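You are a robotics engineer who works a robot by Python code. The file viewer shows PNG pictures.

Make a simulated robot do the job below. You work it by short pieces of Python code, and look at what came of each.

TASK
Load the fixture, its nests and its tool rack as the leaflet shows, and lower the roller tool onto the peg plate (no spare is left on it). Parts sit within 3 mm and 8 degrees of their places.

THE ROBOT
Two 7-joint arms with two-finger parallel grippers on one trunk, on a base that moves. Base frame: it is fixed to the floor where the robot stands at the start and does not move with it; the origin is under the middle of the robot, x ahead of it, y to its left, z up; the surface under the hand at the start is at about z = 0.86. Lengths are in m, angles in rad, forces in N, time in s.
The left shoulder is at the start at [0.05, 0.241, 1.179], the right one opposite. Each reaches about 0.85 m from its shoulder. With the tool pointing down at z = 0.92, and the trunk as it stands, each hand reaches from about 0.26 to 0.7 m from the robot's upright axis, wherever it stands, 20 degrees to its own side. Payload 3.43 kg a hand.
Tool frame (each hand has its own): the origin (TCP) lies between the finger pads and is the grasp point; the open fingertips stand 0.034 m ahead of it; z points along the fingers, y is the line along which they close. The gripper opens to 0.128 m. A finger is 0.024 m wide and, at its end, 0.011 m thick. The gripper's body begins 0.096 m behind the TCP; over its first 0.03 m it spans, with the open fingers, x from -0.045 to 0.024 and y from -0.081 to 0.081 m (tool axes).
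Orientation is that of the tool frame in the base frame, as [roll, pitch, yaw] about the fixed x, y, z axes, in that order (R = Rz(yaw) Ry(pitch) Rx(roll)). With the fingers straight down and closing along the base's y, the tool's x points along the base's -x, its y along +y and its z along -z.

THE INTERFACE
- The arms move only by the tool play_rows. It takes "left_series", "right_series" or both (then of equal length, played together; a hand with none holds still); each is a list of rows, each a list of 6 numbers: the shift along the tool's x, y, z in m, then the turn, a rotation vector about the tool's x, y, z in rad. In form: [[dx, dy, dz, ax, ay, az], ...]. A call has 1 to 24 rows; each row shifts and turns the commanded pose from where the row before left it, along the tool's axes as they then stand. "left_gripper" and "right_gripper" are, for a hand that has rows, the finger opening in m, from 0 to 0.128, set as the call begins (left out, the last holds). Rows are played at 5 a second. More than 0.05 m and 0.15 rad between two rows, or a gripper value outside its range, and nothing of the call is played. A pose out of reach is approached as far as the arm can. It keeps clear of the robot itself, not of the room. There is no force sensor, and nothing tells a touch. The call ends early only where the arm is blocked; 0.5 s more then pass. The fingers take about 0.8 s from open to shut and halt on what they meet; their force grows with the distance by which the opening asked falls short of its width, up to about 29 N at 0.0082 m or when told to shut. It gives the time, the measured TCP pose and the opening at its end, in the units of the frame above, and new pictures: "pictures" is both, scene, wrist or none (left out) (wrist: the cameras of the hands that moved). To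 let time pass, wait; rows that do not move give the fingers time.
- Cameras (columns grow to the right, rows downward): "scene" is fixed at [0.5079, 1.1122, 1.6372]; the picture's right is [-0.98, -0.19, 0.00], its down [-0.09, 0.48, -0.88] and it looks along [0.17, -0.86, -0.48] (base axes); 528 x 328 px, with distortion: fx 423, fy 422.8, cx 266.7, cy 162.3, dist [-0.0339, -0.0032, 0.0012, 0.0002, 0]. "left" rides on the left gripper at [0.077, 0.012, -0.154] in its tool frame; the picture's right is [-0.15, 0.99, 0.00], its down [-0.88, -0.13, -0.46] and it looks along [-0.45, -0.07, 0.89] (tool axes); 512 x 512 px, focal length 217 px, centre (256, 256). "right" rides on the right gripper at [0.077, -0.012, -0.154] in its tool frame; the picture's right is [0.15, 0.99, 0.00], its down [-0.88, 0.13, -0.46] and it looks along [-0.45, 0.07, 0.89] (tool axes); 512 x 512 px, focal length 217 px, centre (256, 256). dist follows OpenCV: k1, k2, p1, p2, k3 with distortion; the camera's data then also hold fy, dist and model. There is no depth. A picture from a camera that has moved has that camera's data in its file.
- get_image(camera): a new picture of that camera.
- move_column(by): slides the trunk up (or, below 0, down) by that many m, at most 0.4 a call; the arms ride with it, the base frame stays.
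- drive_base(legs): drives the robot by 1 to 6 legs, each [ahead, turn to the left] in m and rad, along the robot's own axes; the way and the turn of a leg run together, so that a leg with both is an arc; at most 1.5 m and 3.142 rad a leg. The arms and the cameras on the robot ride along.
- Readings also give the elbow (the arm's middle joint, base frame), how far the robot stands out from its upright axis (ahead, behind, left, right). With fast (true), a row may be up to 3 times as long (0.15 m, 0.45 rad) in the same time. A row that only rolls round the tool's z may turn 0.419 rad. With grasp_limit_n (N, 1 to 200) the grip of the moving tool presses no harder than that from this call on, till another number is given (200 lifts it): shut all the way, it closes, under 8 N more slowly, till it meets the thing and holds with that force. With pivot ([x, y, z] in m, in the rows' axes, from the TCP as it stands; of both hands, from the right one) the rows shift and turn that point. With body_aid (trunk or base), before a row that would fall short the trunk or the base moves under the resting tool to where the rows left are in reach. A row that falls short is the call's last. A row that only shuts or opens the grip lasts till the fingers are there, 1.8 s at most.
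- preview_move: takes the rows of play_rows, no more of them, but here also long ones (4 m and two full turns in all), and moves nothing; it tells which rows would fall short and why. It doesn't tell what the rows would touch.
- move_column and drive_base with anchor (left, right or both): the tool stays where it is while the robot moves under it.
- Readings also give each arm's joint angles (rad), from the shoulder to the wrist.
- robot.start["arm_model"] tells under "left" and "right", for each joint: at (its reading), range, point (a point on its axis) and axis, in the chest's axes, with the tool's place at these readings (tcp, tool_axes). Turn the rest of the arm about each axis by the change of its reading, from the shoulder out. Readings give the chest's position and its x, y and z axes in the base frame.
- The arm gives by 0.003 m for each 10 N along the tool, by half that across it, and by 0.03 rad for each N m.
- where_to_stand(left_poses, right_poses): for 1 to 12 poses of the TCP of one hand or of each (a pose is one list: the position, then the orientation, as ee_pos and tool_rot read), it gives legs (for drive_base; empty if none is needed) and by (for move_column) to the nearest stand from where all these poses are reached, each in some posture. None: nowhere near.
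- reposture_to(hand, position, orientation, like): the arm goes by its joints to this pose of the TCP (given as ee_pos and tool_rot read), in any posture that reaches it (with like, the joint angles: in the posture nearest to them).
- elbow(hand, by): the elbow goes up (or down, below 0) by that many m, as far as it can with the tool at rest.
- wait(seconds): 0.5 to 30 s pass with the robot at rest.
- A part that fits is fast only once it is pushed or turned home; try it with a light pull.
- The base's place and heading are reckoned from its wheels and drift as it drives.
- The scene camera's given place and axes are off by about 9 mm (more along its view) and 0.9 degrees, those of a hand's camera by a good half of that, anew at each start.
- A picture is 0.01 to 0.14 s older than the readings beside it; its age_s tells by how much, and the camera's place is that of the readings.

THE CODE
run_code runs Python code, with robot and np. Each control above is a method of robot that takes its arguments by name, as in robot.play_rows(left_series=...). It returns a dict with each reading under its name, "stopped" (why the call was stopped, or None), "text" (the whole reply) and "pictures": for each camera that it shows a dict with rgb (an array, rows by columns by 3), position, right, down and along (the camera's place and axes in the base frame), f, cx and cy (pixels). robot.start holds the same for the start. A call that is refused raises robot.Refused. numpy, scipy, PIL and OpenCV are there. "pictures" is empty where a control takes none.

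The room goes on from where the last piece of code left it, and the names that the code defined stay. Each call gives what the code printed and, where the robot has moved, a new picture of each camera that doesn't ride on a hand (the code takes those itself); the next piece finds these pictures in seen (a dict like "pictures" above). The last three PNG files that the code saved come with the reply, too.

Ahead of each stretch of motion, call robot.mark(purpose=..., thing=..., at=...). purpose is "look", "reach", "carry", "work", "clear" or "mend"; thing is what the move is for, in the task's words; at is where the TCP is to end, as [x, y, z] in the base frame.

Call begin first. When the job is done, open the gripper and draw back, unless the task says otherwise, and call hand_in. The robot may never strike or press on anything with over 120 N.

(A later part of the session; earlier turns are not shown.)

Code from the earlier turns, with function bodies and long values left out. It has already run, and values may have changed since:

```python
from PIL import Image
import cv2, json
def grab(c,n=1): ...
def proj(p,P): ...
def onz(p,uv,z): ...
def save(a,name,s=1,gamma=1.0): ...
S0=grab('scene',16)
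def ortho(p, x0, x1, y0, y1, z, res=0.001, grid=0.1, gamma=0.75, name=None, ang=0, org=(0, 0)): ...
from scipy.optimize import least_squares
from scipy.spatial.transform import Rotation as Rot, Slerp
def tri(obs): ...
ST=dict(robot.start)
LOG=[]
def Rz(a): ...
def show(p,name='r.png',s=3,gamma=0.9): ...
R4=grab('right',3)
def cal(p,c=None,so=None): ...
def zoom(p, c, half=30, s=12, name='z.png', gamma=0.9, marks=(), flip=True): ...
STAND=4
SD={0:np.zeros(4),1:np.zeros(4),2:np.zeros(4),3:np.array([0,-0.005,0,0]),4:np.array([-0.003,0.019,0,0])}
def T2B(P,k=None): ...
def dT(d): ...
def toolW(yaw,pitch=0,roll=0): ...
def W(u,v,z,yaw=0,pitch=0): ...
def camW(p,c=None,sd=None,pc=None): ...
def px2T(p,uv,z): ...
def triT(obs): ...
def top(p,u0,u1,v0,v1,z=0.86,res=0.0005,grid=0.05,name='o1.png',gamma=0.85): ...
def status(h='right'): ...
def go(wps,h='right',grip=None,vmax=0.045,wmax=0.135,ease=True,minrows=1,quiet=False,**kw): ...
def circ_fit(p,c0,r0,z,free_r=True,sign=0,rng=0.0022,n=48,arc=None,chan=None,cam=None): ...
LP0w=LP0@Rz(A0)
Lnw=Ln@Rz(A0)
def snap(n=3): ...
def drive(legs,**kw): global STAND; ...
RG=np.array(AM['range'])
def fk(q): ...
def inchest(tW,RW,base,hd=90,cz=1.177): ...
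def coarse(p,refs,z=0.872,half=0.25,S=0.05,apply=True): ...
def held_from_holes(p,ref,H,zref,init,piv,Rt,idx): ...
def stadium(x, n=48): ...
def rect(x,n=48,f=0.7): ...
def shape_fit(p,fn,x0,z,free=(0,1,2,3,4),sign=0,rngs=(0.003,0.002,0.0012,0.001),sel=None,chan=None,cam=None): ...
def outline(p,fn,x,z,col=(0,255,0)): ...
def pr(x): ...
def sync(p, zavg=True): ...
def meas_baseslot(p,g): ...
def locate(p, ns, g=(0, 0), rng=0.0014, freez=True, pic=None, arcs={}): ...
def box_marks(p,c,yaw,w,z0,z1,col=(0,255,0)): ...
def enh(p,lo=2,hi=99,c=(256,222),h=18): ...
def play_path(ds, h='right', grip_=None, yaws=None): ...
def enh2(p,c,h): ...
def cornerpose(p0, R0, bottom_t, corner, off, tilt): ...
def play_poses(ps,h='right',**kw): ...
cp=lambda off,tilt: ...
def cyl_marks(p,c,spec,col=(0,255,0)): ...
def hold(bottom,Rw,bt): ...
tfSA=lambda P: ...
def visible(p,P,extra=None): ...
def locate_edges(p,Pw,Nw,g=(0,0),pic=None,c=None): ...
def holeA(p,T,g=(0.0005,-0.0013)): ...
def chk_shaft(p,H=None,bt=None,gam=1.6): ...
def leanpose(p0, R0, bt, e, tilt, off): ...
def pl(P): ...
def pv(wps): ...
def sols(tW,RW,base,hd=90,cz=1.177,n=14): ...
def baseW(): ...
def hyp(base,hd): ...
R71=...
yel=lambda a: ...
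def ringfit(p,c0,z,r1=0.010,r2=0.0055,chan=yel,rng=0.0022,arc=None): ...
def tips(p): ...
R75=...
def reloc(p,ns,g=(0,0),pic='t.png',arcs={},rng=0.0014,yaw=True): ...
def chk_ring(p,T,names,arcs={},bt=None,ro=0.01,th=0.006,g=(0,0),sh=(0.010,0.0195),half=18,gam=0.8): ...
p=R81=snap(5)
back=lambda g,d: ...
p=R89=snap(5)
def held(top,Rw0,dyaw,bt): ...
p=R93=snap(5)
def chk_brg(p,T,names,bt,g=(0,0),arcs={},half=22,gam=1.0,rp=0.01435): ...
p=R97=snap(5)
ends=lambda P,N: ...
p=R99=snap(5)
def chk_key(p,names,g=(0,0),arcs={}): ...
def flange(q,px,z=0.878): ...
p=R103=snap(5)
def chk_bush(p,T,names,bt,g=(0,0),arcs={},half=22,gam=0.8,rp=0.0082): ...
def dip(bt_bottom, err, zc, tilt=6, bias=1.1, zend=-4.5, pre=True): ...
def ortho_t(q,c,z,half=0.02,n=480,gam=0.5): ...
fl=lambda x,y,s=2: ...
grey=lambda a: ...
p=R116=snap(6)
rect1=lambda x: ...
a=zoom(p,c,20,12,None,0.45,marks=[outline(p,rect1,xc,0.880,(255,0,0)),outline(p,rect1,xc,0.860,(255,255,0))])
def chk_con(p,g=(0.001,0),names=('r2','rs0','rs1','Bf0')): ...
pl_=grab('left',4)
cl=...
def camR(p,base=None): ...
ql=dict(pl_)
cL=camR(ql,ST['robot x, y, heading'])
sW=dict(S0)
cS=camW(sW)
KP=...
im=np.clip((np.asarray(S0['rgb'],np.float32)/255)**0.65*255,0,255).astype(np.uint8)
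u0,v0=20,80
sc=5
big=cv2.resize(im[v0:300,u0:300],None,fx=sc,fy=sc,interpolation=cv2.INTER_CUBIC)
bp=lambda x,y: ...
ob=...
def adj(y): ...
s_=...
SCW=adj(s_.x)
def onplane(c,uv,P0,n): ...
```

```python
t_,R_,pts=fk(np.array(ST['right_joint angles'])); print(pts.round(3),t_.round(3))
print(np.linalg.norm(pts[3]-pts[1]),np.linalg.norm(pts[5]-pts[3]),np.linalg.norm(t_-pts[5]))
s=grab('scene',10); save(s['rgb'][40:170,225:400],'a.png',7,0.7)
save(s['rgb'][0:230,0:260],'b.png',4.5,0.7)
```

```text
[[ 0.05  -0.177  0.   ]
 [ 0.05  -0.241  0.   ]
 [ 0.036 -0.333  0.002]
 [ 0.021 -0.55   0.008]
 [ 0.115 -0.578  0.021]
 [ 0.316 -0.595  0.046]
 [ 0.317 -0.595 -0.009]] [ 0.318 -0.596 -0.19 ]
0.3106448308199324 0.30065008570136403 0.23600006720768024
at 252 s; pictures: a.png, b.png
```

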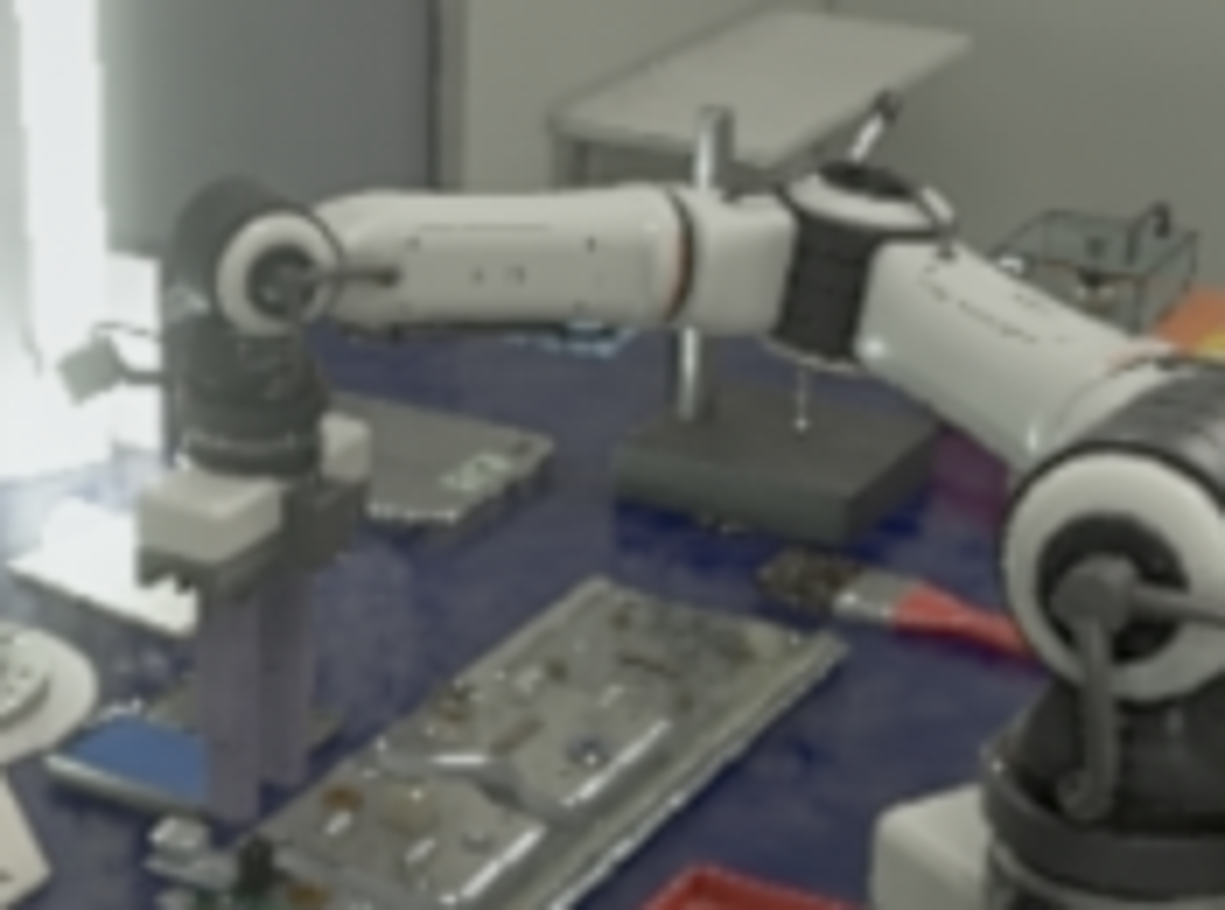

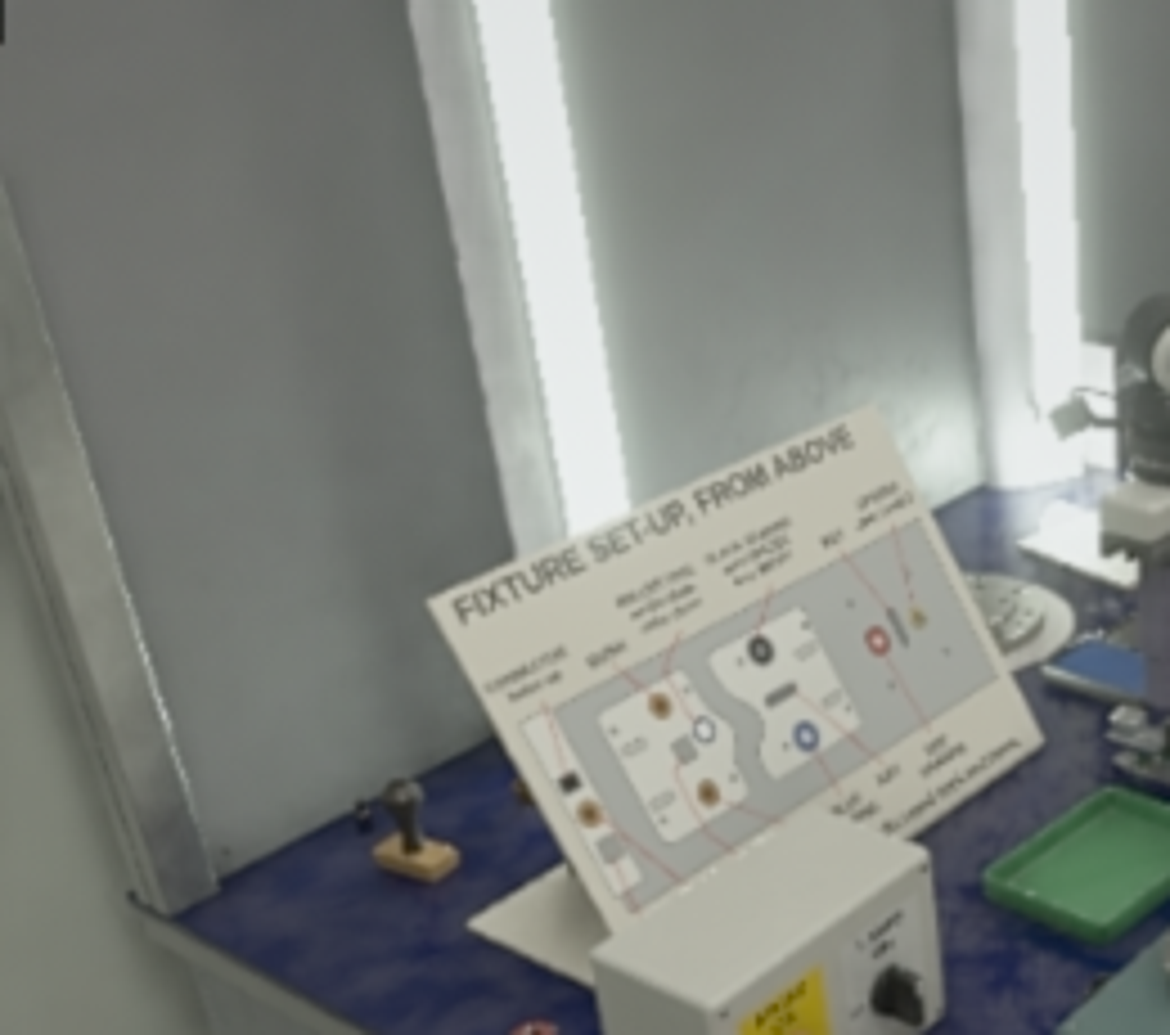

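```python
b45=lambda x,y:np.array([x/4.5-0.5,y/4.5-0.5])
for px in ((515,555),(410,0),(565,530),(630,500)): print(px,onplane(SCW,b45(*px),np.array([1.284,0,0]),np.array([1.,0,0])).round(3),onplane(SCW,b45(*px),np.array([1.24,0,0]),np.array([1.,0,0])).round(3))
def dbox(P,lo,hi): 
    d=np.maximum(np.array(lo)-P,P-np.array(hi)); return np.linalg.norm(np.maximum(d,0),axis=-1)+np.minimum(d.max(-1),0)
LA=np.array([0.905,0.0,0.858]); Lup=np.array([1.047-0.905,0,1.122-0.858]); LL=np.linalg.norm(Lup); Lup/=LL; Lno=np.array([-Lup[2],0,Lup[0]])
OBST={'leaf':lambda P:dbox(np.stack([(P-LA)@Lup,P[:,1],(P-LA)@Lno],1),[0,0.155,-0.004],[LL,0.578,0.002]),
 'strut':lambda P:dbox(P,[0.99,0.2,0.86],[1.05,0.52,1.04]),
 'wall':lambda P:dbox(P,[1.284,-1,0.8],[1.5,0.66,2.2]),'post':lambda P:dbox(P,[1.273,0.632,0.8],[1.32,0.68,2.2]),
 'lamp':lambda P:dbox(P,[1.23,0.15,0.86],[1.3,0.34,2.2]),
 'stamp':lambda P:np.minimum(dbox(P,[1.162,0.527,0.86],[1.192,0.556,0.94]),dbox(P,[1.145,0.512,0.86],[1.208,0.57,0.878])),
 'box':lambda P:dbox(P,[0.72,0.483,0.86],[0.85,0.66,0.98])}
def handpts(op):
    out=[]
    for sg in(-1,1):
        for z in np.linspace(-0.096,0.034,14):
            th=0.011 if z>0.012 else 0.02
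            for x in(-0.012,0.012):
                for y in(op/2,op/2+th): out.append([x,sg*y,z,0])
    for z in(-0.096,-0.115,-0.135):
        for x in(-0.045,-0.01,0.024):
            for y in np.linspace(-0.081,0.081,9): out.append([x,y,z,0])
    out+=[[0.08,-0.012,-0.158,0.025],[0.06,-0.012,-0.175,0.02]]
    for z in(-0.15,-0.18,-0.21): out.append([0,0,z,0.045])
    out.append([0,0,-0.236,0.055]); return np.array(out)
def clear(q,base,hd,cz,op=0.036,pose_=None):
    t,R,pts=fk(q); Q=Rz(np.radians(hd)); o=np.array([base[0],base[1],cz]); t=Q@t+o; R=Q@R; pts=pts@Q.T+o
    hp=handpts(op); P=[t+hp[:,:3]@R.T]; r=[hp[:,3]]; nm=['hand']*len(hp)
    for a,b,rr,n in((pts[1],pts[3],0.052,'upper'),(pts[3],pts[5],0.04,'fore')):
        s=np.linspace(0,1,16)[:,None]; P.append(a+(b-a)*s); r.append(np.full(16,rr)); nm+=[n]*16
    P=np.concatenate(P); r=np.concatenate(r); res={}
    for k,f in OBST.items():
        d=f(P)-r; i=d.argmin(); res[k]=(round(float(d[i]),3),nm[i] if i>=len(hp) else ('fing' if i<112 else 'body' if i<193 else 'cam' if i<195 else 'wrist'))
    return res,pts[3]
def ik_sw(tW,RW,base,hd,cz,el_up,q0):
    t,R=inchest(tW,RW,base,hd,cz)
    def f(q):
        a,b,pts=fk(q); s,e,w=pts[1],pts[3],pts[5]; ax=(w-s)/np.linalg.norm(w-s); n=(e-s)-ax*((e-s)@ax); up=np.array([0,0,1.])-ax*ax[2]; up/=np.linalg.norm(up); rt=np.cross(ax,up)
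        return np.r_[a-t,0.2*Rot.from_matrix(b@R.T).as_rotvec(),0.02*(np.arctan2(n@up,n@rt)-np.radians(el_up)),0.0005*(q-q0)]
    lo,hi=RG[:,0]+0.08,RG[:,1]-0.08; s=least_squares(f,np.clip(q0,lo+1e-3,hi-1e-3),bounds=(lo,hi),max_nfev=60); return s.x,np.linalg.norm(s.fun[:6])
q0=np.array([1.8,0.6,-1.0,1.0,-1.2,1.3,0.5])
for nm,(u,v,z) in (('bush3',(1.182,0.432,0.869)),('shaft2',(1.255,0.528,0.869))):
  for base,hd in (((0.64,0.95),0),((0.60,0.97),15),((0.55,0.99),30)):
    best=[]
    for az in (-90,-70,-50,-30,-10):
      for tl in (0,15,25,35):
        R=toolW(az-180,-tl); t=np.array([u,v,z])-R@[-0.012*(tl>0),0,0.034]
        q,e=ik_sw(t,R,base,hd,1.225,70,q0)
        if e<0.002 and q[3]>0.45:
            res,el=clear(q,base,hd,1.225); k=min(res,key=lambda k:res[k][0]+(0.015 if res[k][1]=='fing' else 0)); best.append((res[k][0]+(0.015 if res[k][1]=='fing' else 0),az,tl,k,res[k],res['leaf'],q.round(2).tolist(),el.round(2).tolist()))
    best.sort(reverse=True); print(nm,base,hd)
    for b_ in best[:3]: print('   ',b_)
```

```text
(515, 555) [1.284 0.33  1.004] [1.24  0.363 1.027]
(410, 0) [1.284 0.335 1.427] [1.24  0.367 1.434]
(565, 530) [1.284 0.278 1.006] [1.24  0.313 1.029]
(630, 500) [1.284 0.206 1.008] [1.24  0.244 1.03 ]
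bush3 (0.64, 0.95) 0
    (0.024, -70, 15, 'leaf', (0.024, 'fore'), (0.024, 'fore'), [1.87, 0.86, -2.49, 1.17, -1.37, 1.01, 1.46], [0.9, 0.48, 1.27])
    (0.02, -90, 25, 'wall', (0.02, 'body'), (0.025, 'fore'), [1.82, 0.74, -2.49, 1.15, -1.5, 1.14, 1.97], [0.92, 0.51, 1.27])
    (0.02, -90, 15, 'wall', (0.02, 'body'), (0.031, 'fore'), [1.83, 0.78, -2.49, 1.06, -1.29, 1.1, 1.74], [0.91, 0.5, 1.27])
bush3 (0.6, 0.97) 15
    (0.019, -90, 25, 'leaf', (0.019, 'fore'), (0.019, 'fore'), [1.89, 1.14, -2.49, 1.17, -1.64, 1.18, 1.91], [0.92, 0.52, 1.25])
    (0.019, -90, 15, 'wall', (0.019, 'body'), (0.025, 'fore'), [1.9, 1.17, -2.49, 1.05, -1.41, 1.14, 1.67], [0.91, 0.51, 1.25])
    (0.016, -70, 15, 'leaf', (0.016, 'fore'), (0.016, 'fore'), [1.96, 1.25, -2.49, 1.16, -1.5, 1.08, 1.38], [0.89, 0.5, 1.25])
bush3 (0.55, 0.99) 30
    (0.026, -70, 15, 'wall', (0.026, 'body'), (0.035, 'fore'), [-0.73, 1.95, -0.45, 0.97, -0.7, 0.78, 0.98], [0.93, 0.6, 1.29])
    (0.021, -50, 15, 'strut', (0.021, 'body'), (0.027, 'fore'), [-0.59, 1.95, -0.58, 1.04, -0.62, 0.68, 0.56], [0.92, 0.59, 1.3])
    (0.021, -70, 25, 'strut', (0.021, 'body'), (0.024, 'fore'), [-0.63, 2.01, -0.53, 1.21, -1.11, 0.62, 1.41], [0.93, 0.6, 1.31])
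shaft2 (0.64, 0.95) 0
    (0.009999999999999998, -30, 25, 'wall', (-0.005, 'fing'), (0.023, 'fore'), [1.87, 0.73, -2.49, 1.33, -1.61, 0.74, 1.2], [0.92, 0.51, 1.28])
    (0.0, -50, 35, 'post', (0.0, 'body'), (0.019, 'fore'), [1.83, 0.62, -2.49, 1.39, -1.91, 0.94, 1.87], [0.94, 0.54, 1.28])
    (-0.001, -10, 25, 'wall', (-0.001, 'cam'), (0.015, 'fore'), [1.88, 0.82, -2.49, 1.34, -1.47, 0.62, 0.7], [0.9, 0.49, 1.28])
shaft2 (0.6, 0.97) 15
    (0.0, -50, 35, 'post', (-0.0, 'body'), (0.011, 'fore'), [1.89, 1.06, -2.49, 1.45, -2.04, 0.99, 1.8], [0.93, 0.54, 1.26])
    (-0.002, -10, 25, 'wall', (-0.002, 'cam'), (0.006, 'fore'), [1.97, 1.24, -2.49, 1.36, -1.58, 0.7, 0.6], [0.89, 0.5, 1.25])
    (-0.005, -30, 25, 'wall', (-0.005, 'cam'), (0.015, 'fore'), [1.95, 1.16, -2.49, 1.37, -1.73, 0.82, 1.12], [0.91, 0.51, 1.26])
shaft2 (0.55, 0.99) 30
    (0.012, -30, 35, 'wall', (-0.003, 'fing'), (0.014, 'fore'), [-0.66, 2.09, -0.47, 1.46, -1.91, 0.27, 1.7], [0.94, 0.62, 1.33])
    (0.011, -30, 25, 'wall', (-0.004, 'fing'), (0.039, 'fore'), [-0.74, 2.09, -0.39, 1.26, -0.9, 0.39, 0.7], [0.95, 0.63, 1.32])
    (0.0, -10, 25, 'wall', (-0.0, 'cam'), (0.028, 'fore'), [-0.67, 2.04, -0.48, 1.23, -0.41, 0.36, -0.15], [0.94, 0.61, 1.32])
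at 252 s; pictures: none, as the robot has not moved
```

```python
qU=np.array([-0.7,2.05,-0.45,1.1,-0.8,0.6,0.9])
def graspW(u,v,z,az,tl,s):
    R=toolW(az-180,-tl); d=np.array([np.cos(np.radians(az)),np.sin(np.radians(az)),0]); return np.array([u,v,z])-s*d-R@[-0.012,0,0.034],R
for nm,(u,v,z),op,azs,tls,s in (('bush3',(1.182,0.432,0.868),0.034,(-85,-70,-55),(10,20,30),0.008),('shaft2',(1.255,0.528,0.867),0.024,(-40,-30,-20),(25,30,35),0.006)):
  for base,hd in (((0.59,0.97),20),((0.55,0.99),30),((0.53,1.01),40)):
   for cz in (1.177,1.225):
    best=[]
    for az in azs:
      for tl in tls:
       for eu in (80,105):
        t,R=graspW(u,v,z,az,tl,s); q,e=ik_sw(t,R,base,hd,cz,eu,qU)
        if e<0.002 and q[3]>0.6:
            res,el=clear(q,base,hd,cz,op); sc=lambda k:res[k][0]+(0.02 if res[k][1]=='fing' else 0); k=min(res,key=sc); best.append((round(sc(k),3),az,tl,eu,k,res[k],res['leaf'],q.round(2).tolist(),el.round(2).tolist()))
    best.sort(reverse=True); print(nm,base,hd,cz)
    for b_ in best[:2]: print('   ',b_)
```

```text
bush3 (0.59, 0.97) 20 1.177
    (0.026, -55, 10, 105, 'strut', (0.026, 'body'), (0.044, 'fore'), [-0.94, 2.47, -0.72, 1.18, 0.28, 0.74, 0.22], [0.97, 0.64, 1.3])
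    (0.026, -55, 10, 80, 'strut', (0.026, 'body'), (0.038, 'fore'), [-0.75, 2.27, -0.49, 1.18, -0.34, 0.75, 0.58], [0.94, 0.58, 1.31])
bush3 (0.59, 0.97) 20 1.225
    (0.026, -55, 10, 105, 'strut', (0.026, 'body'), (0.049, 'fore'), [-1.06, 2.42, -0.63, 1.15, 0.3, 0.67, 0.22], [0.98, 0.63, 1.32])
    (0.026, -55, 10, 80, 'strut', (0.026, 'body'), (0.043, 'fore'), [-0.89, 2.22, -0.38, 1.15, -0.37, 0.68, 0.6], [0.95, 0.58, 1.32])
bush3 (0.55, 0.99) 30 1.177
    (0.026, -55, 10, 105, 'strut', (0.026, 'body'), (0.036, 'fore'), [-0.89, 2.21, -0.86, 0.96, 0.27, 0.86, 0.19], [0.97, 0.65, 1.27])
    (0.026, -55, 10, 80, 'strut', (0.026, 'body'), (0.031, 'fore'), [-0.64, 2.06, -0.69, 0.96, -0.3, 0.86, 0.46], [0.93, 0.61, 1.28])
bush3 (0.55, 0.99) 30 1.225
    (0.026, -55, 10, 105, 'strut', (0.026, 'body'), (0.041, 'fore'), [-1.05, 2.15, -0.72, 0.91, 0.27, 0.79, 0.19], [0.97, 0.65, 1.29])
    (0.026, -55, 10, 80, 'strut', (0.026, 'body'), (0.036, 'fore'), [-0.82, 1.99, -0.53, 0.91, -0.31, 0.8, 0.46], [0.94, 0.61, 1.29])
bush3 (0.53, 1.01) 40 1.177
    (0.025, -55, 10, 105, 'leaf', (0.025, 'fore'), (0.025, 'fore'), [-0.69, 1.93, -1.12, 0.72, 0.26, 0.97, 0.14], [0.96, 0.67, 1.24])
    (0.024, -70, 10, 105, 'wall', (0.024, 'body'), (0.026, 'fore'), [-0.76, 1.92, -1.05, 0.67, 0.2, 1.01, 0.45], [0.97, 0.67, 1.24])
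bush3 (0.53, 1.01) 40 1.225
    (0.026, -55, 10, 105, 'strut', (0.026, 'body'), (0.03, 'fore'), [-0.94, 1.85, -0.88, 0.66, 0.26, 0.92, 0.15], [0.97, 0.67, 1.26])
    (0.026, -55, 10, 80, 'strut', (0.026, 'body'), (0.027, 'fore'), [-0.46, 1.76, -0.93, 0.66, -0.26, 0.92, 0.33], [0.94, 0.64, 1.26])
shaft2 (0.59, 0.97) 20 1.177
    (0.019, -30, 30, 105, 'post', (0.019, 'body'), (0.027, 'fore'), [-0.77, 2.49, -0.41, 1.57, -1.1, 0.19, 1.14], [0.96, 0.64, 1.34])
    (0.018, -30, 30, 80, 'post', (0.018, 'body'), (0.027, 'fore'), [-0.75, 2.46, -0.39, 1.57, -1.2, 0.22, 1.21], [0.95, 0.63, 1.34])
shaft2 (0.59, 0.97) 20 1.225
    (0.023, -20, 30, 105, 'leaf', (0.023, 'fore'), (0.023, 'fore'), [-0.93, 2.49, -0.44, 1.52, -1.85, -0.06, 1.79], [0.98, 0.65, 1.35])
    (0.02, -20, 30, 80, 'leaf', (0.02, 'fore'), (0.02, 'fore'), [-0.87, 2.37, -0.35, 1.53, -1.41, 0.09, 1.22], [0.96, 0.61, 1.35])
shaft2 (0.55, 0.99) 30 1.177
    (0.023, -20, 30, 105, 'leaf', (0.023, 'fore'), (0.023, 'fore'), [-0.84, 2.45, -0.82, 1.44, 1.12, 0.31, -1.07], [0.97, 0.72, 1.32])
    (0.021, -30, 35, 105, 'stamp', (0.001, 'fing'), (0.027, 'wrist'), [-0.84, 2.49, -0.76, 1.54, -1.49, -0.12, 1.7], [0.97, 0.73, 1.33])
shaft2 (0.55, 0.99) 30 1.225
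    (0.025, -20, 30, 105, 'leaf', (0.025, 'fore'), (0.025, 'fore'), [-0.97, 2.38, -0.71, 1.39, 1.32, 0.27, -1.27], [0.99, 0.71, 1.33])
    (0.021, -30, 35, 105, 'stamp', (0.001, 'fing'), (0.027, 'wrist'), [-0.99, 2.44, -0.68, 1.49, -0.99, -0.15, 1.24], [0.99, 0.72, 1.34])
shaft2 (0.53, 1.01) 40 1.177
    (0.023, -20, 30, 105, 'leaf', (0.023, 'fore'), (0.023, 'fore'), [-0.67, 2.22, -1.08, 1.34, 1.04, 0.39, -1.07], [0.98, 0.73, 1.31])
    (0.021, -30, 35, 105, 'stamp', (0.001, 'fing'), (0.027, 'wrist'), [-0.7, 2.28, -1.03, 1.46, 1.45, 0.21, -1.3], [0.98, 0.75, 1.31])
shaft2 (0.53, 1.01) 40 1.225
    (0.026, -20, 30, 105, 'leaf', (0.026, 'fore'), (0.026, 'fore'), [-0.81, 2.13, -0.95, 1.29, 1.19, 0.34, -1.21], [0.99, 0.73, 1.32])
    (0.021, -30, 35, 105, 'stamp', (0.001, 'fing'), (0.027, 'wrist'), [-0.84, 2.19, -0.91, 1.4, -1.35, -0.19, 1.52], [0.99, 0.74, 1.33])
at 252 s; pictures: none, as the robot has not moved
```

```python
robot.mark(purpose='reach',thing='bush',at=[float(x) for x in T2B([1.18,0.432,0.905])])
wp=[W(0.72,0.185,1.05,-186,0),W(0.62,0.258,1.11,-196,0)]
print(pv(wp))
b,h=baseW()
for eu in (40,60,80):
    q,e=ik_sw(np.array([0.62,0.258,1.11]),toolW(-196,0),b,h,1.177,eu,qU); print(eu,q.round(2),round(e,4),clear(q,b,h,1.177)[1].round(2))
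go(wp,grip=0.034)
```

```text
OK
40 [ 0.14  2.4  -0.15  1.96 -0.78  1.33  1.47] 0.0 [ 0.5  -0.01  1.4 ]
60 [ 0.12  2.49 -0.2   1.96 -0.7   1.27  1.4 ] 0.0002 [0.48 0.   1.42]
80 [ 0.12  2.49 -0.2   1.96 -0.7   1.27  1.4 ] 0.0006 [0.48 0.   1.42]
t=254.4 uvz [0.6213 0.2613 1.1102] yaw,pitch,side [164.21  -0.17  -0.32] open 0.0343 q [ 0.12  1.92  0.22  1.96 -1.12  1.74  1.75] elbow [ 0.57 -0.03  1.29] base [0.09  0.191] 59.0
  rows 7 err mm [1.3 3.3 0.2] deg [ 0.26 -0.25  0.21]
at 254 s; pictures: scene
```

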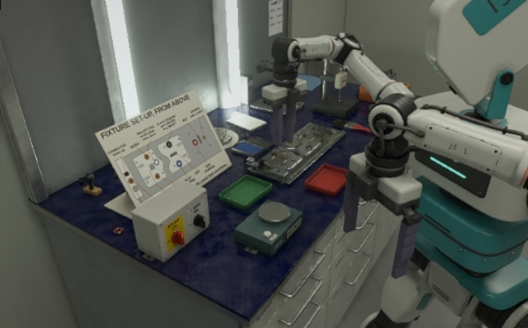

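```python
def integ(legs,b=None,h=None):
    if b is None: b,h=baseW()
    x=np.array(b,float); h=np.radians(h)
    for L_,a in legs:
        for i in range(50): h+=a/100; x=x+L_/50*np.array([np.cos(h),np.sin(h)]); h+=a/100
        print('  ->',x.round(3),round(np.degrees(h),1))
    return x,np.degrees(h)
legs=[[0.08,0.541],[0.49,0],[0.3456,-1.571],[0.07,0]]; integ(legs)
drive(legs)
p=R124=snap(5); show(p,'a.png',2); top(p,0.45,1.0,0.3,0.85,0.86,0.0007,0.05,'o1.png',0.7);
```

```text
-> [0.111 0.267] 90.0
  -> [0.111 0.757] 90.0
  -> [0.331 0.977] 0.0
  -> [0.401 0.977] 0.0
t=263.7 uvz [0.74   0.5662 1.1106] yaw,pitch,side [105.48  -0.    -0.44] open 0.0343 q [ 0.13  1.92  0.21  1.96 -1.12  1.74  1.75] elbow [0.47 0.45 1.29] base [0.406 0.986] 0.7
at 264 s; pictures: scene, a.png, o1.png
```

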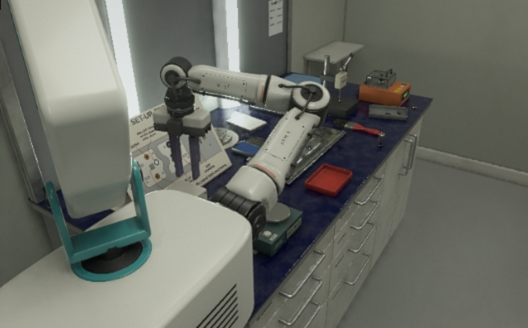

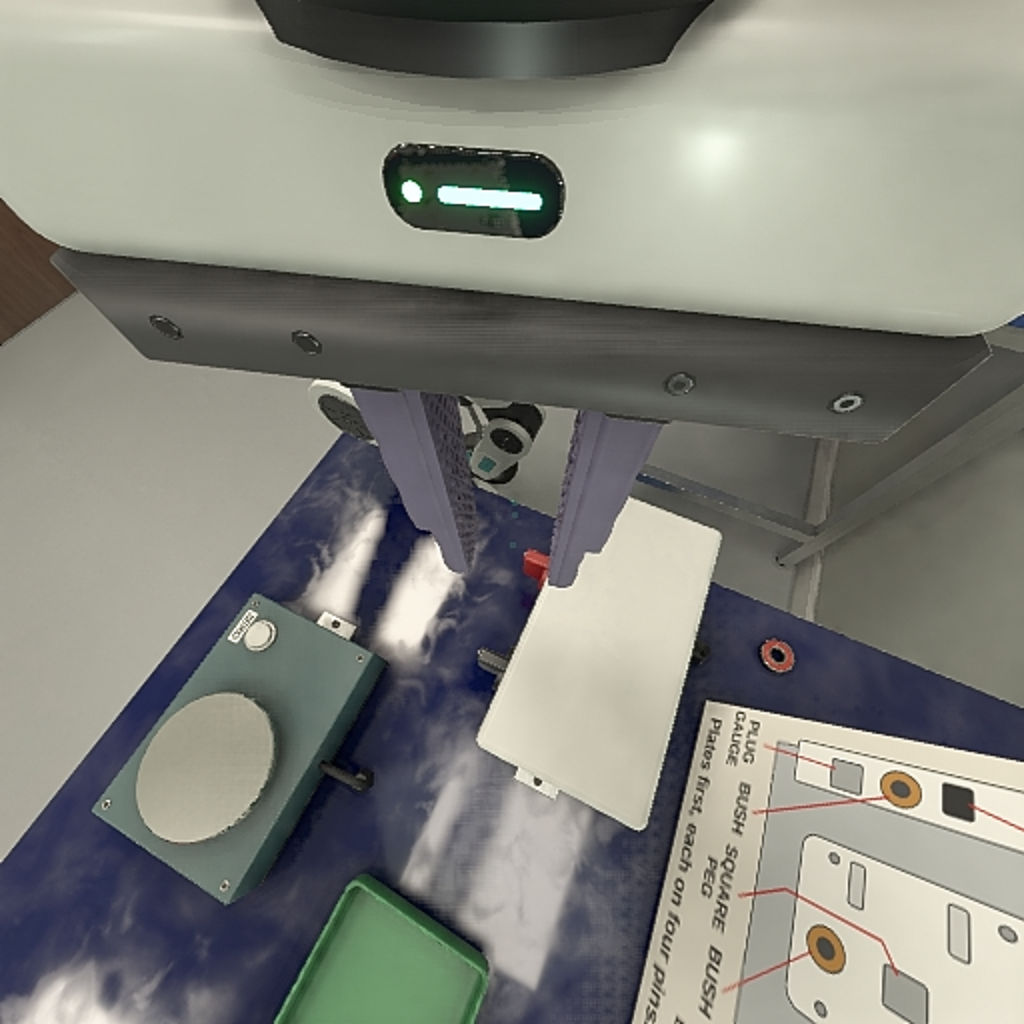

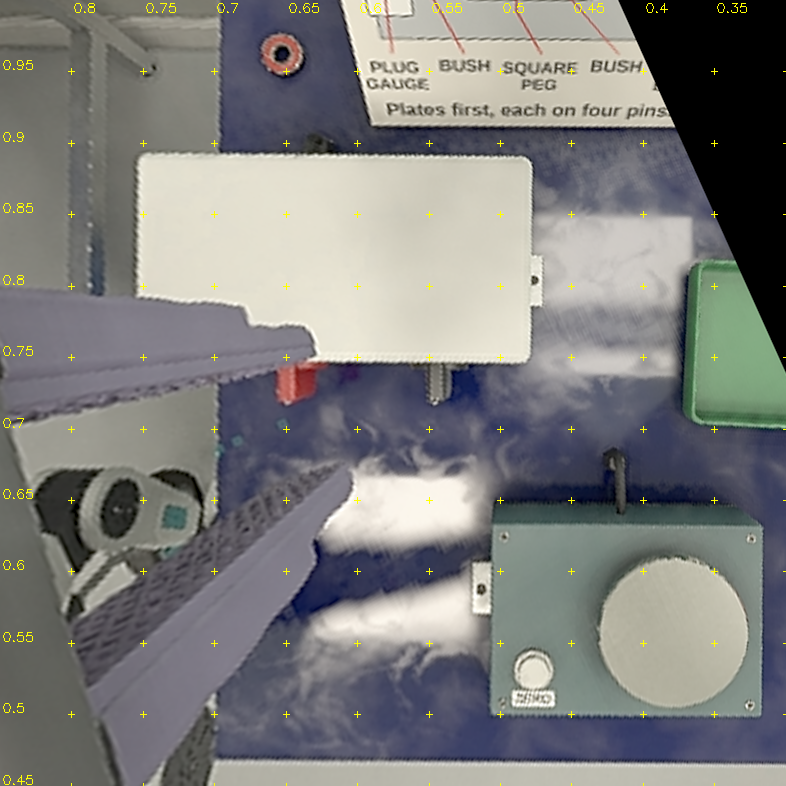

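```python
coarse(R124,[R81,R75,R97,R4,R116],z=0.862); status()
pl2=grab('left',4); q=dict(pl2); q['caled']=True; q['stand']=STAND; cl2=camW(q); save(pl2['rgb'][::-1,::-1],'a.png',2,0.7)
ortho(cl2,0.3,1.4,0.5,1.5,0.0,0.0015,0.1,0.7,'o1.png')
top(R124,0.45,1.0,0.3,0.85,0.86,0.0007,0.05,'o2.png',0.7);
```

```text
coarse shift mm [-10.8 -13.8] deg 0.0 score 0.12
t=263.7 uvz [0.7292 0.5524 1.1106] yaw,pitch,side [105.48  -0.    -0.44] open 0.0343 q [ 0.13  1.92  0.21  1.96 -1.12  1.74  1.75] elbow [0.45 0.44 1.29] base [0.395 0.973] 0.7
at 264 s; pictures: a.png, o1.png, o2.png
```

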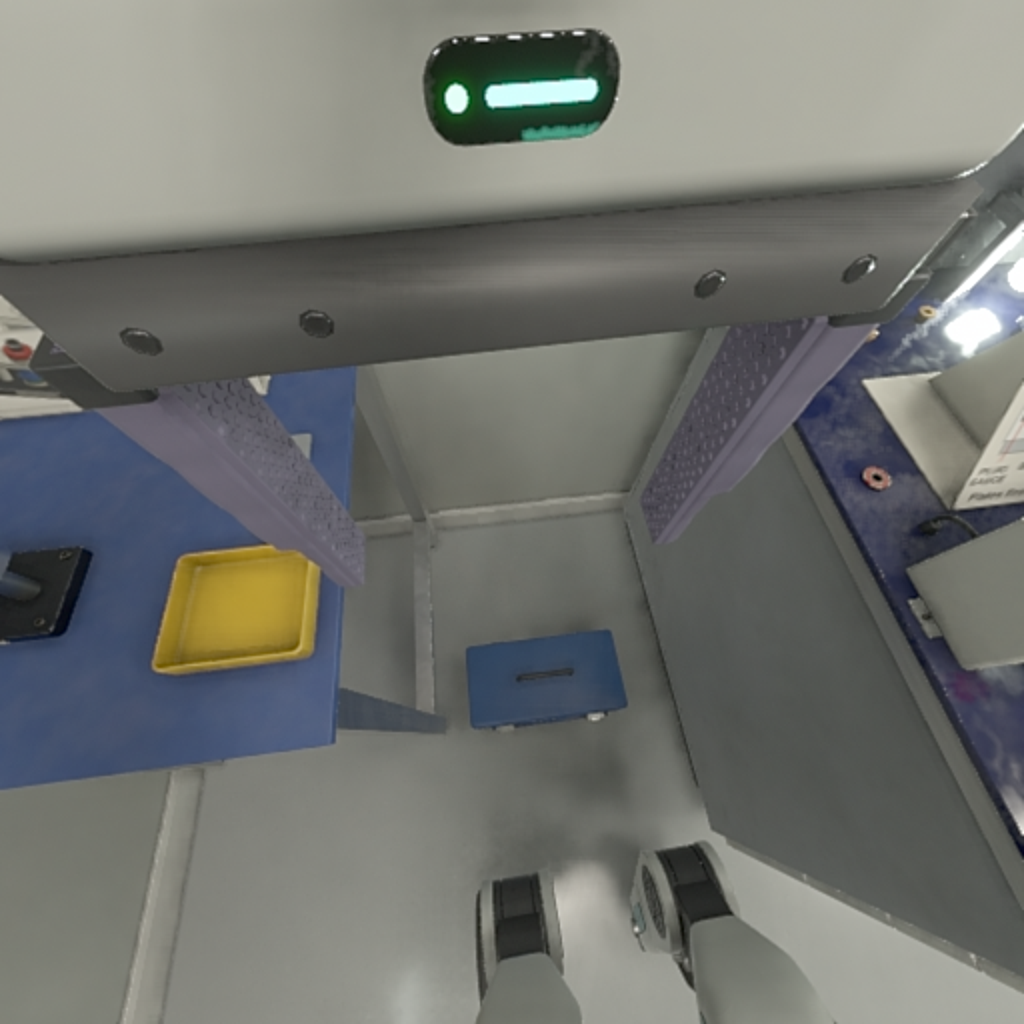

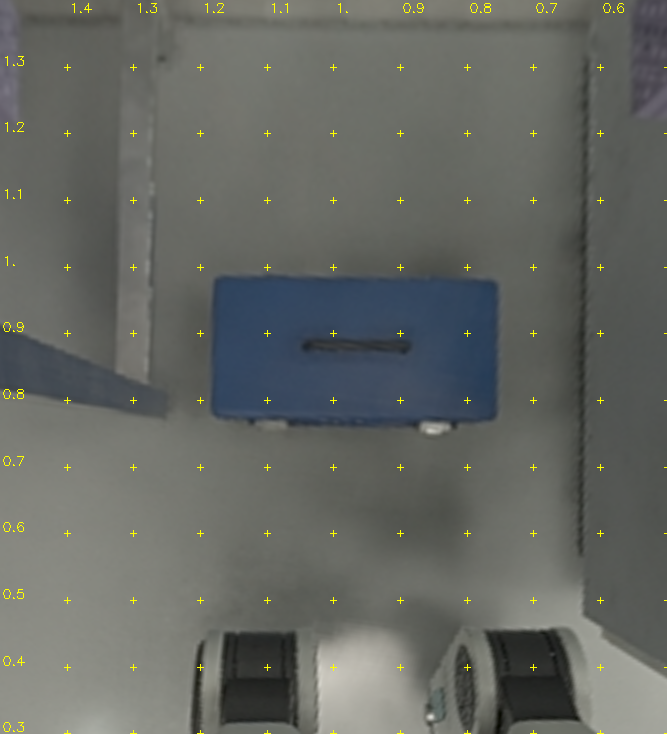

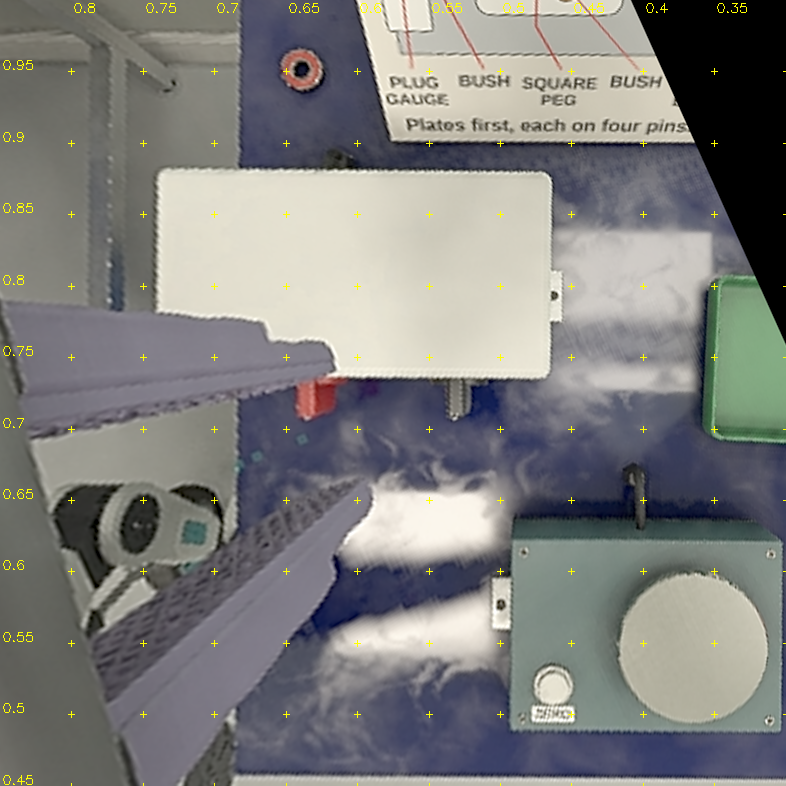

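```python
legs=[[0.07,0],[0.10,0.337]]; integ(legs)
drive(legs)
p=R125=snap(6); coarse(p,[R124,R81,R4],z=0.862); status(); show(p,'a.png',2.4,0.75); top(p,0.85,1.35,0.2,0.75,0.862,0.0005,0.05,'o1.png',0.7);
```

```text
-> [0.465 0.973] 0.7
  -> [0.563 0.991] 20.0
STOPPED: stopped in leg 2: the robot was blocked; the commanded pose is now the measured one
t=268.3 uvz [0.8361 0.5696 1.1099] yaw,pitch,side [108.18   0.    -0.26] open 0.0343 q [ 0.13  1.92  0.21  1.96 -1.12  1.74  1.75] elbow [0.57 0.44 1.29] base [0.482 0.973] 3.2
coarse shift mm [ 3.2 -1.4] deg 0.0 score 0.17
t=268.3 uvz [0.8393 0.5682 1.1099] yaw,pitch,side [108.18   0.    -0.26] open 0.0343 q [ 0.13  1.92  0.21  1.96 -1.12  1.74  1.75] elbow [0.57 0.44 1.29] base [0.486 0.972] 3.2
at 268 s; pictures: scene, a.png, o1.png
```

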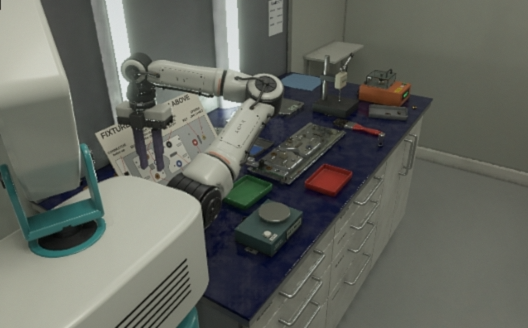

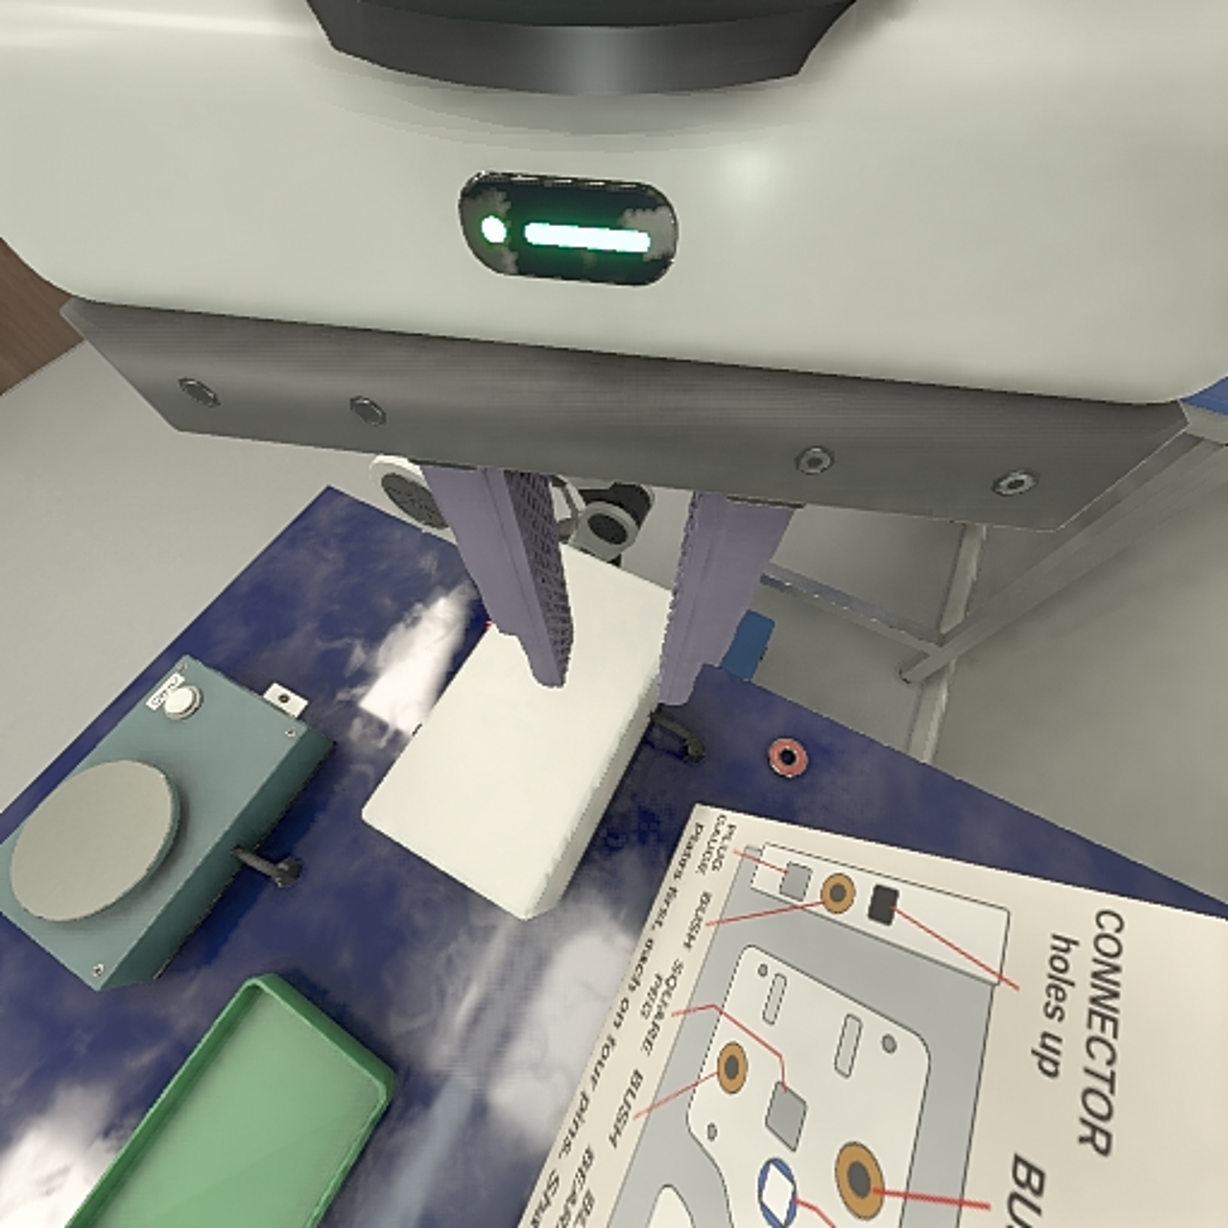

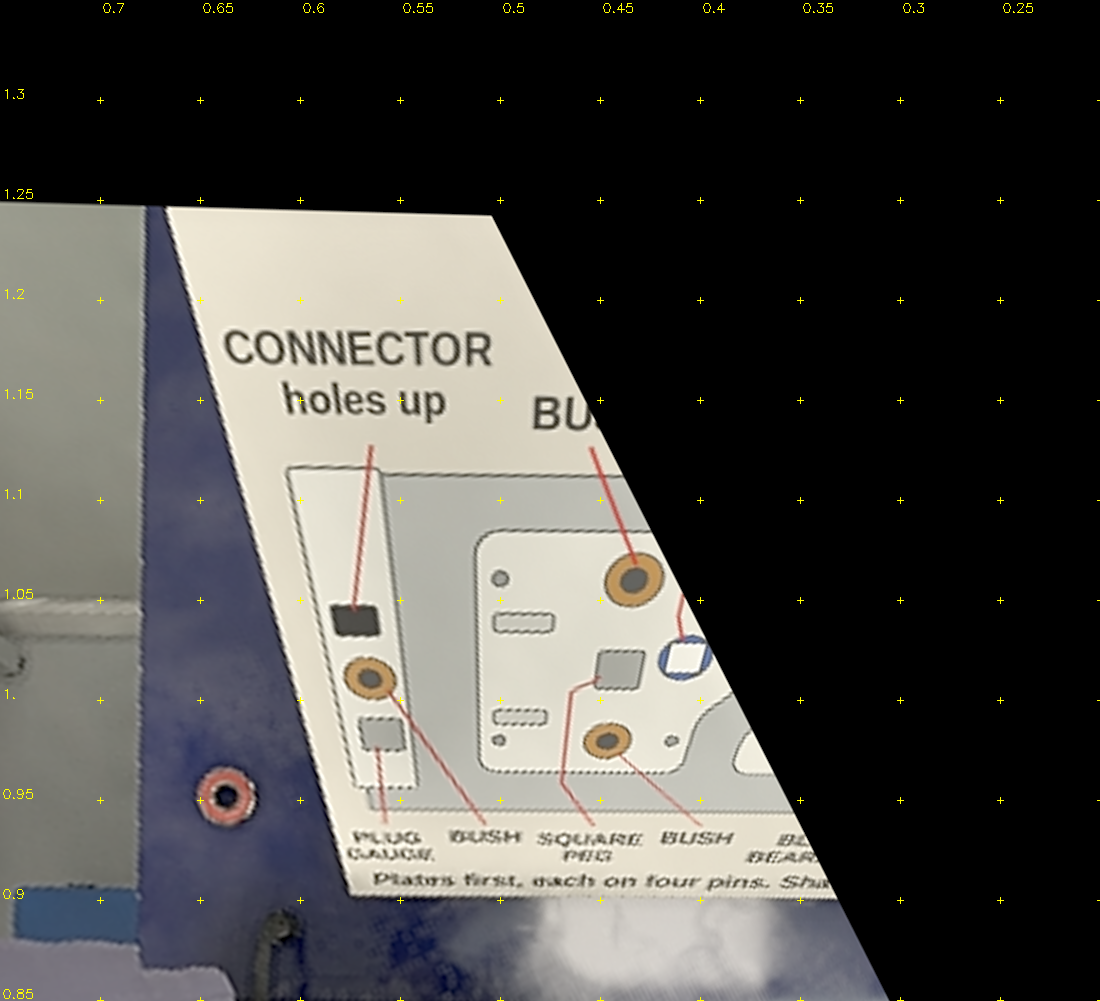

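```python
print(LOG[-1] if isinstance(LOG,list) else '')
pl3=grab('left',4); q=dict(pl3); q['caled']=True; q['stand']=STAND; cl3=camW(q); save(pl3['rgb'][::-1,::-1],'a.png',2,0.7)
a=ortho(cl2,0.4,1.2,0.55,1.45,0.15,0.0015,0.1,0.7); b=ortho(cl3,0.4,1.2,0.55,1.45,0.15,0.0015,0.1,0.7); Image.fromarray(np.hstack([a,b])).save('o1.png')
print(ST['stands out'], cl3['position'])
```

```text
Traceback (most recent call last):
  File "code187", line 1, in <module>
    print(LOG[-1] if isinstance(LOG,list) else '')
          ~~~^^^^
IndexError: list index out of range
at 268 s; pictures: none, as the robot has not moved
```

```python
pl3=grab('left',4); q=dict(pl3); q['caled']=True; q['stand']=STAND; cl3=camW(q); save(pl3['rgb'][::-1,::-1],'a.png',2,0.7)
a=ortho(cl2,0.4,1.2,0.55,1.45,0.15,0.0015,0.1,0.7); b=ortho(cl3,0.4,1.2,0.55,1.45,0.15,0.0015,0.1,0.7); Image.fromarray(np.hstack([a,b])).save('o1.png')
print(ST['stands out'], cl3['position']); print(ST.get('text'))
```

```text
[0.476, 0.28, 0.422, 0.601] [0.83158904 1.09734551 1.2923    ]
time: 268.3
left_ee_pos: [1.2198, 0.7631, 1.1377]
left_tool_rot: [-3.141, -0.001, 2.868]
left_opening: 0.1279
left_joint angles: [2.168, 0.449, -1.726, 1.602, 2.107, -1.667, 1.14]
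left_elbow: [1.1563, 1.0546, 1.3354]
right_ee_pos: [0.9836, 0.2916, 1.1099]
right_tool_rot: [-3.137, 0.0, -1.586]
right_opening: 0.0343
right_joint angles: [0.127, 1.916, 0.211, 1.957, -1.121, 1.735, 1.751]
right_elbow: [0.6898, 0.2608, 1.286]
trunk travel left (down, up): [-0.347, 0.055]
robot x, y, heading: [0.781, 0.7887, -0.276]
stands out: [0.476, 0.28, 0.422, 0.601]
chest position: [0.7816, 0.7889, 1.1753]
chest axes: [[0.9622, -0.2724, -0.0002], [0.2724, 0.9622, -0.0001], [0.0002, 0.0001, 1.0]]
stopped in leg 2: the robot was blocked; the commanded pose is now the measured one
at 268 s; pictures: a.png, o1.png
```

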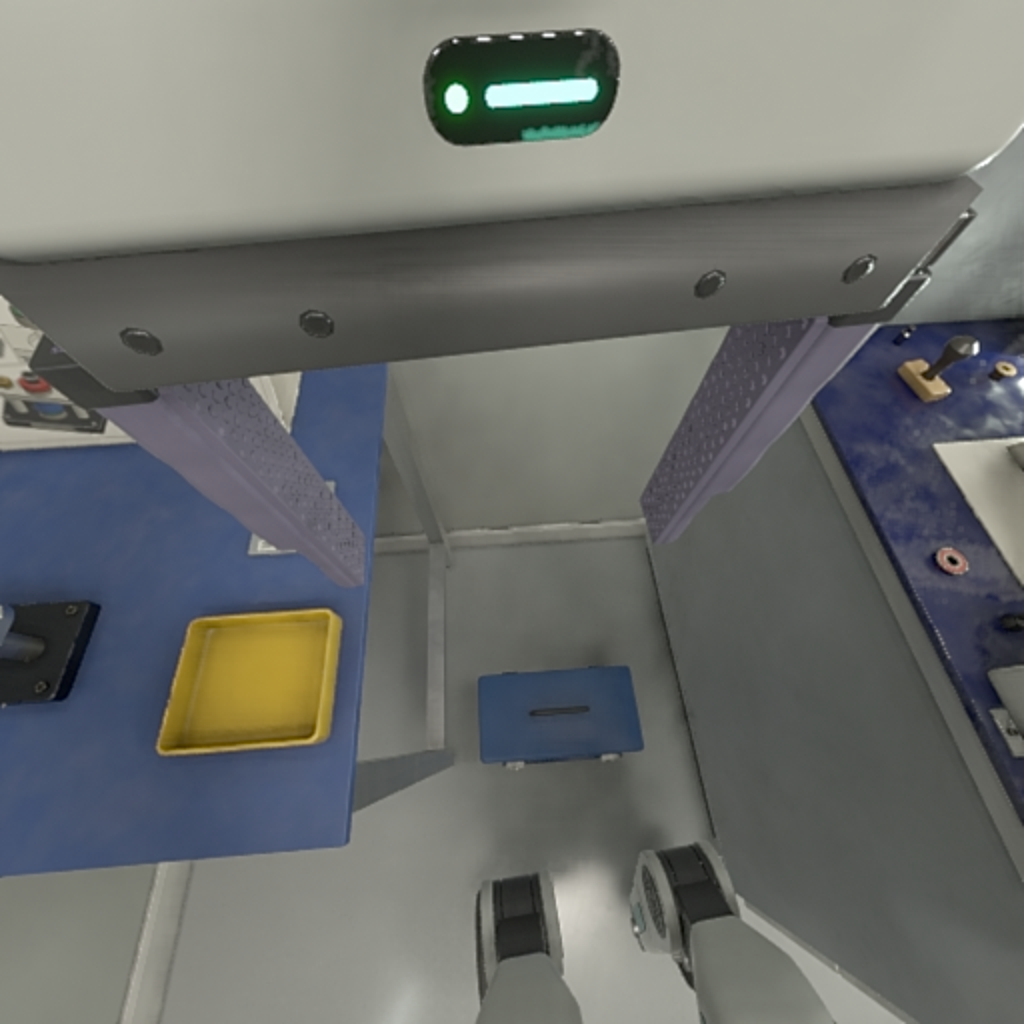

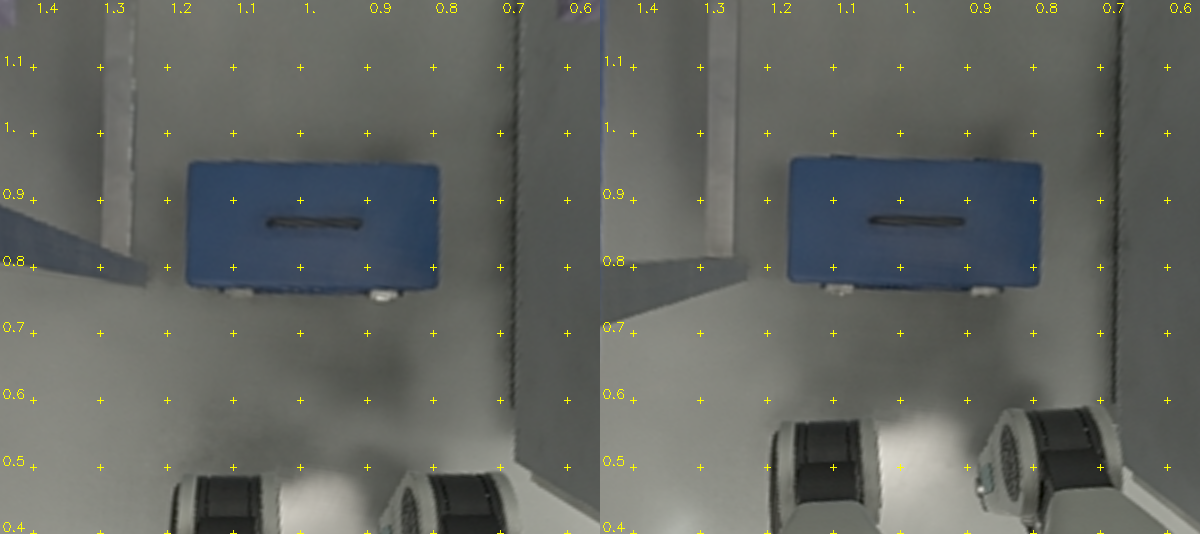

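```python
c,r,e=circ_fit(R125,px2T(R125,fl(788,757,2.4),0.8675),0.006,0.8675,sign=1); print('red',c,r); RED=np.r_[c,0.8675]
print('red by left',onz(cl3,fl(952,561),0.8675),onz(cl2,fl(877,478),0.8675))
print('bush',onz(cl3,fl(1005,370),0.875),onz(cl2,fl(927,312),0.875))
print('shaft',onz(cl3,fl(899,340),0.86),'top',onz(cl3,fl(910,329),0.887))
print('stamp',onz(cl3,fl(926,380),0.875),tri([(cl3,fl(964,347)),(SCW,bp(346,478))]))
print('wall',onz(cl3,fl(950,323),0.86),onz(cl3,fl(1015,319),0.86),'foot',onz(cl3,fl(934,444),0.863))
print('strut',onz(cl2,fl(930,380),0.863),onz(cl2,fl(985,450),0.863),onz(cl3,fl(1007,450),0.863))
Image.fromarray(np.hstack([zoom(pl3,fl(950,370),40,8,None,0.7),zoom(pl2,fl(940,370),40,8,None,0.7)])).save('z.png')
```

```text
red [0.95085035 0.63541624] 0.005972576242024191
red by left [0.94944416 0.6252394  0.8675    ] [0.94999373 0.62900844 0.8675    ]
bush [1.19262706 0.41906327 0.875     ] [1.19536836 0.42434175 0.875     ]
shaft [1.2728779  0.50883767 0.86      ] top [1.26394328 0.52054338 0.887     ]
stamp [1.18520471 0.53066652 0.875     ] (array([1.18004875, 0.53910901, 0.92860208]), [array([ 1.7, -1.7]), array([-0.1, -1.3])])
wall [1.29952553 0.41819457 0.86      ] [1.29919308 0.31931736 0.86      ] foot [1.09596783 0.55887755 0.863     ]
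strut [1.08471265 0.4767497  0.863     ] [0.97156256 0.47539084 0.863     ] [1.07973482 0.47610308 0.863     ]
at 268 s; pictures: z.png
```

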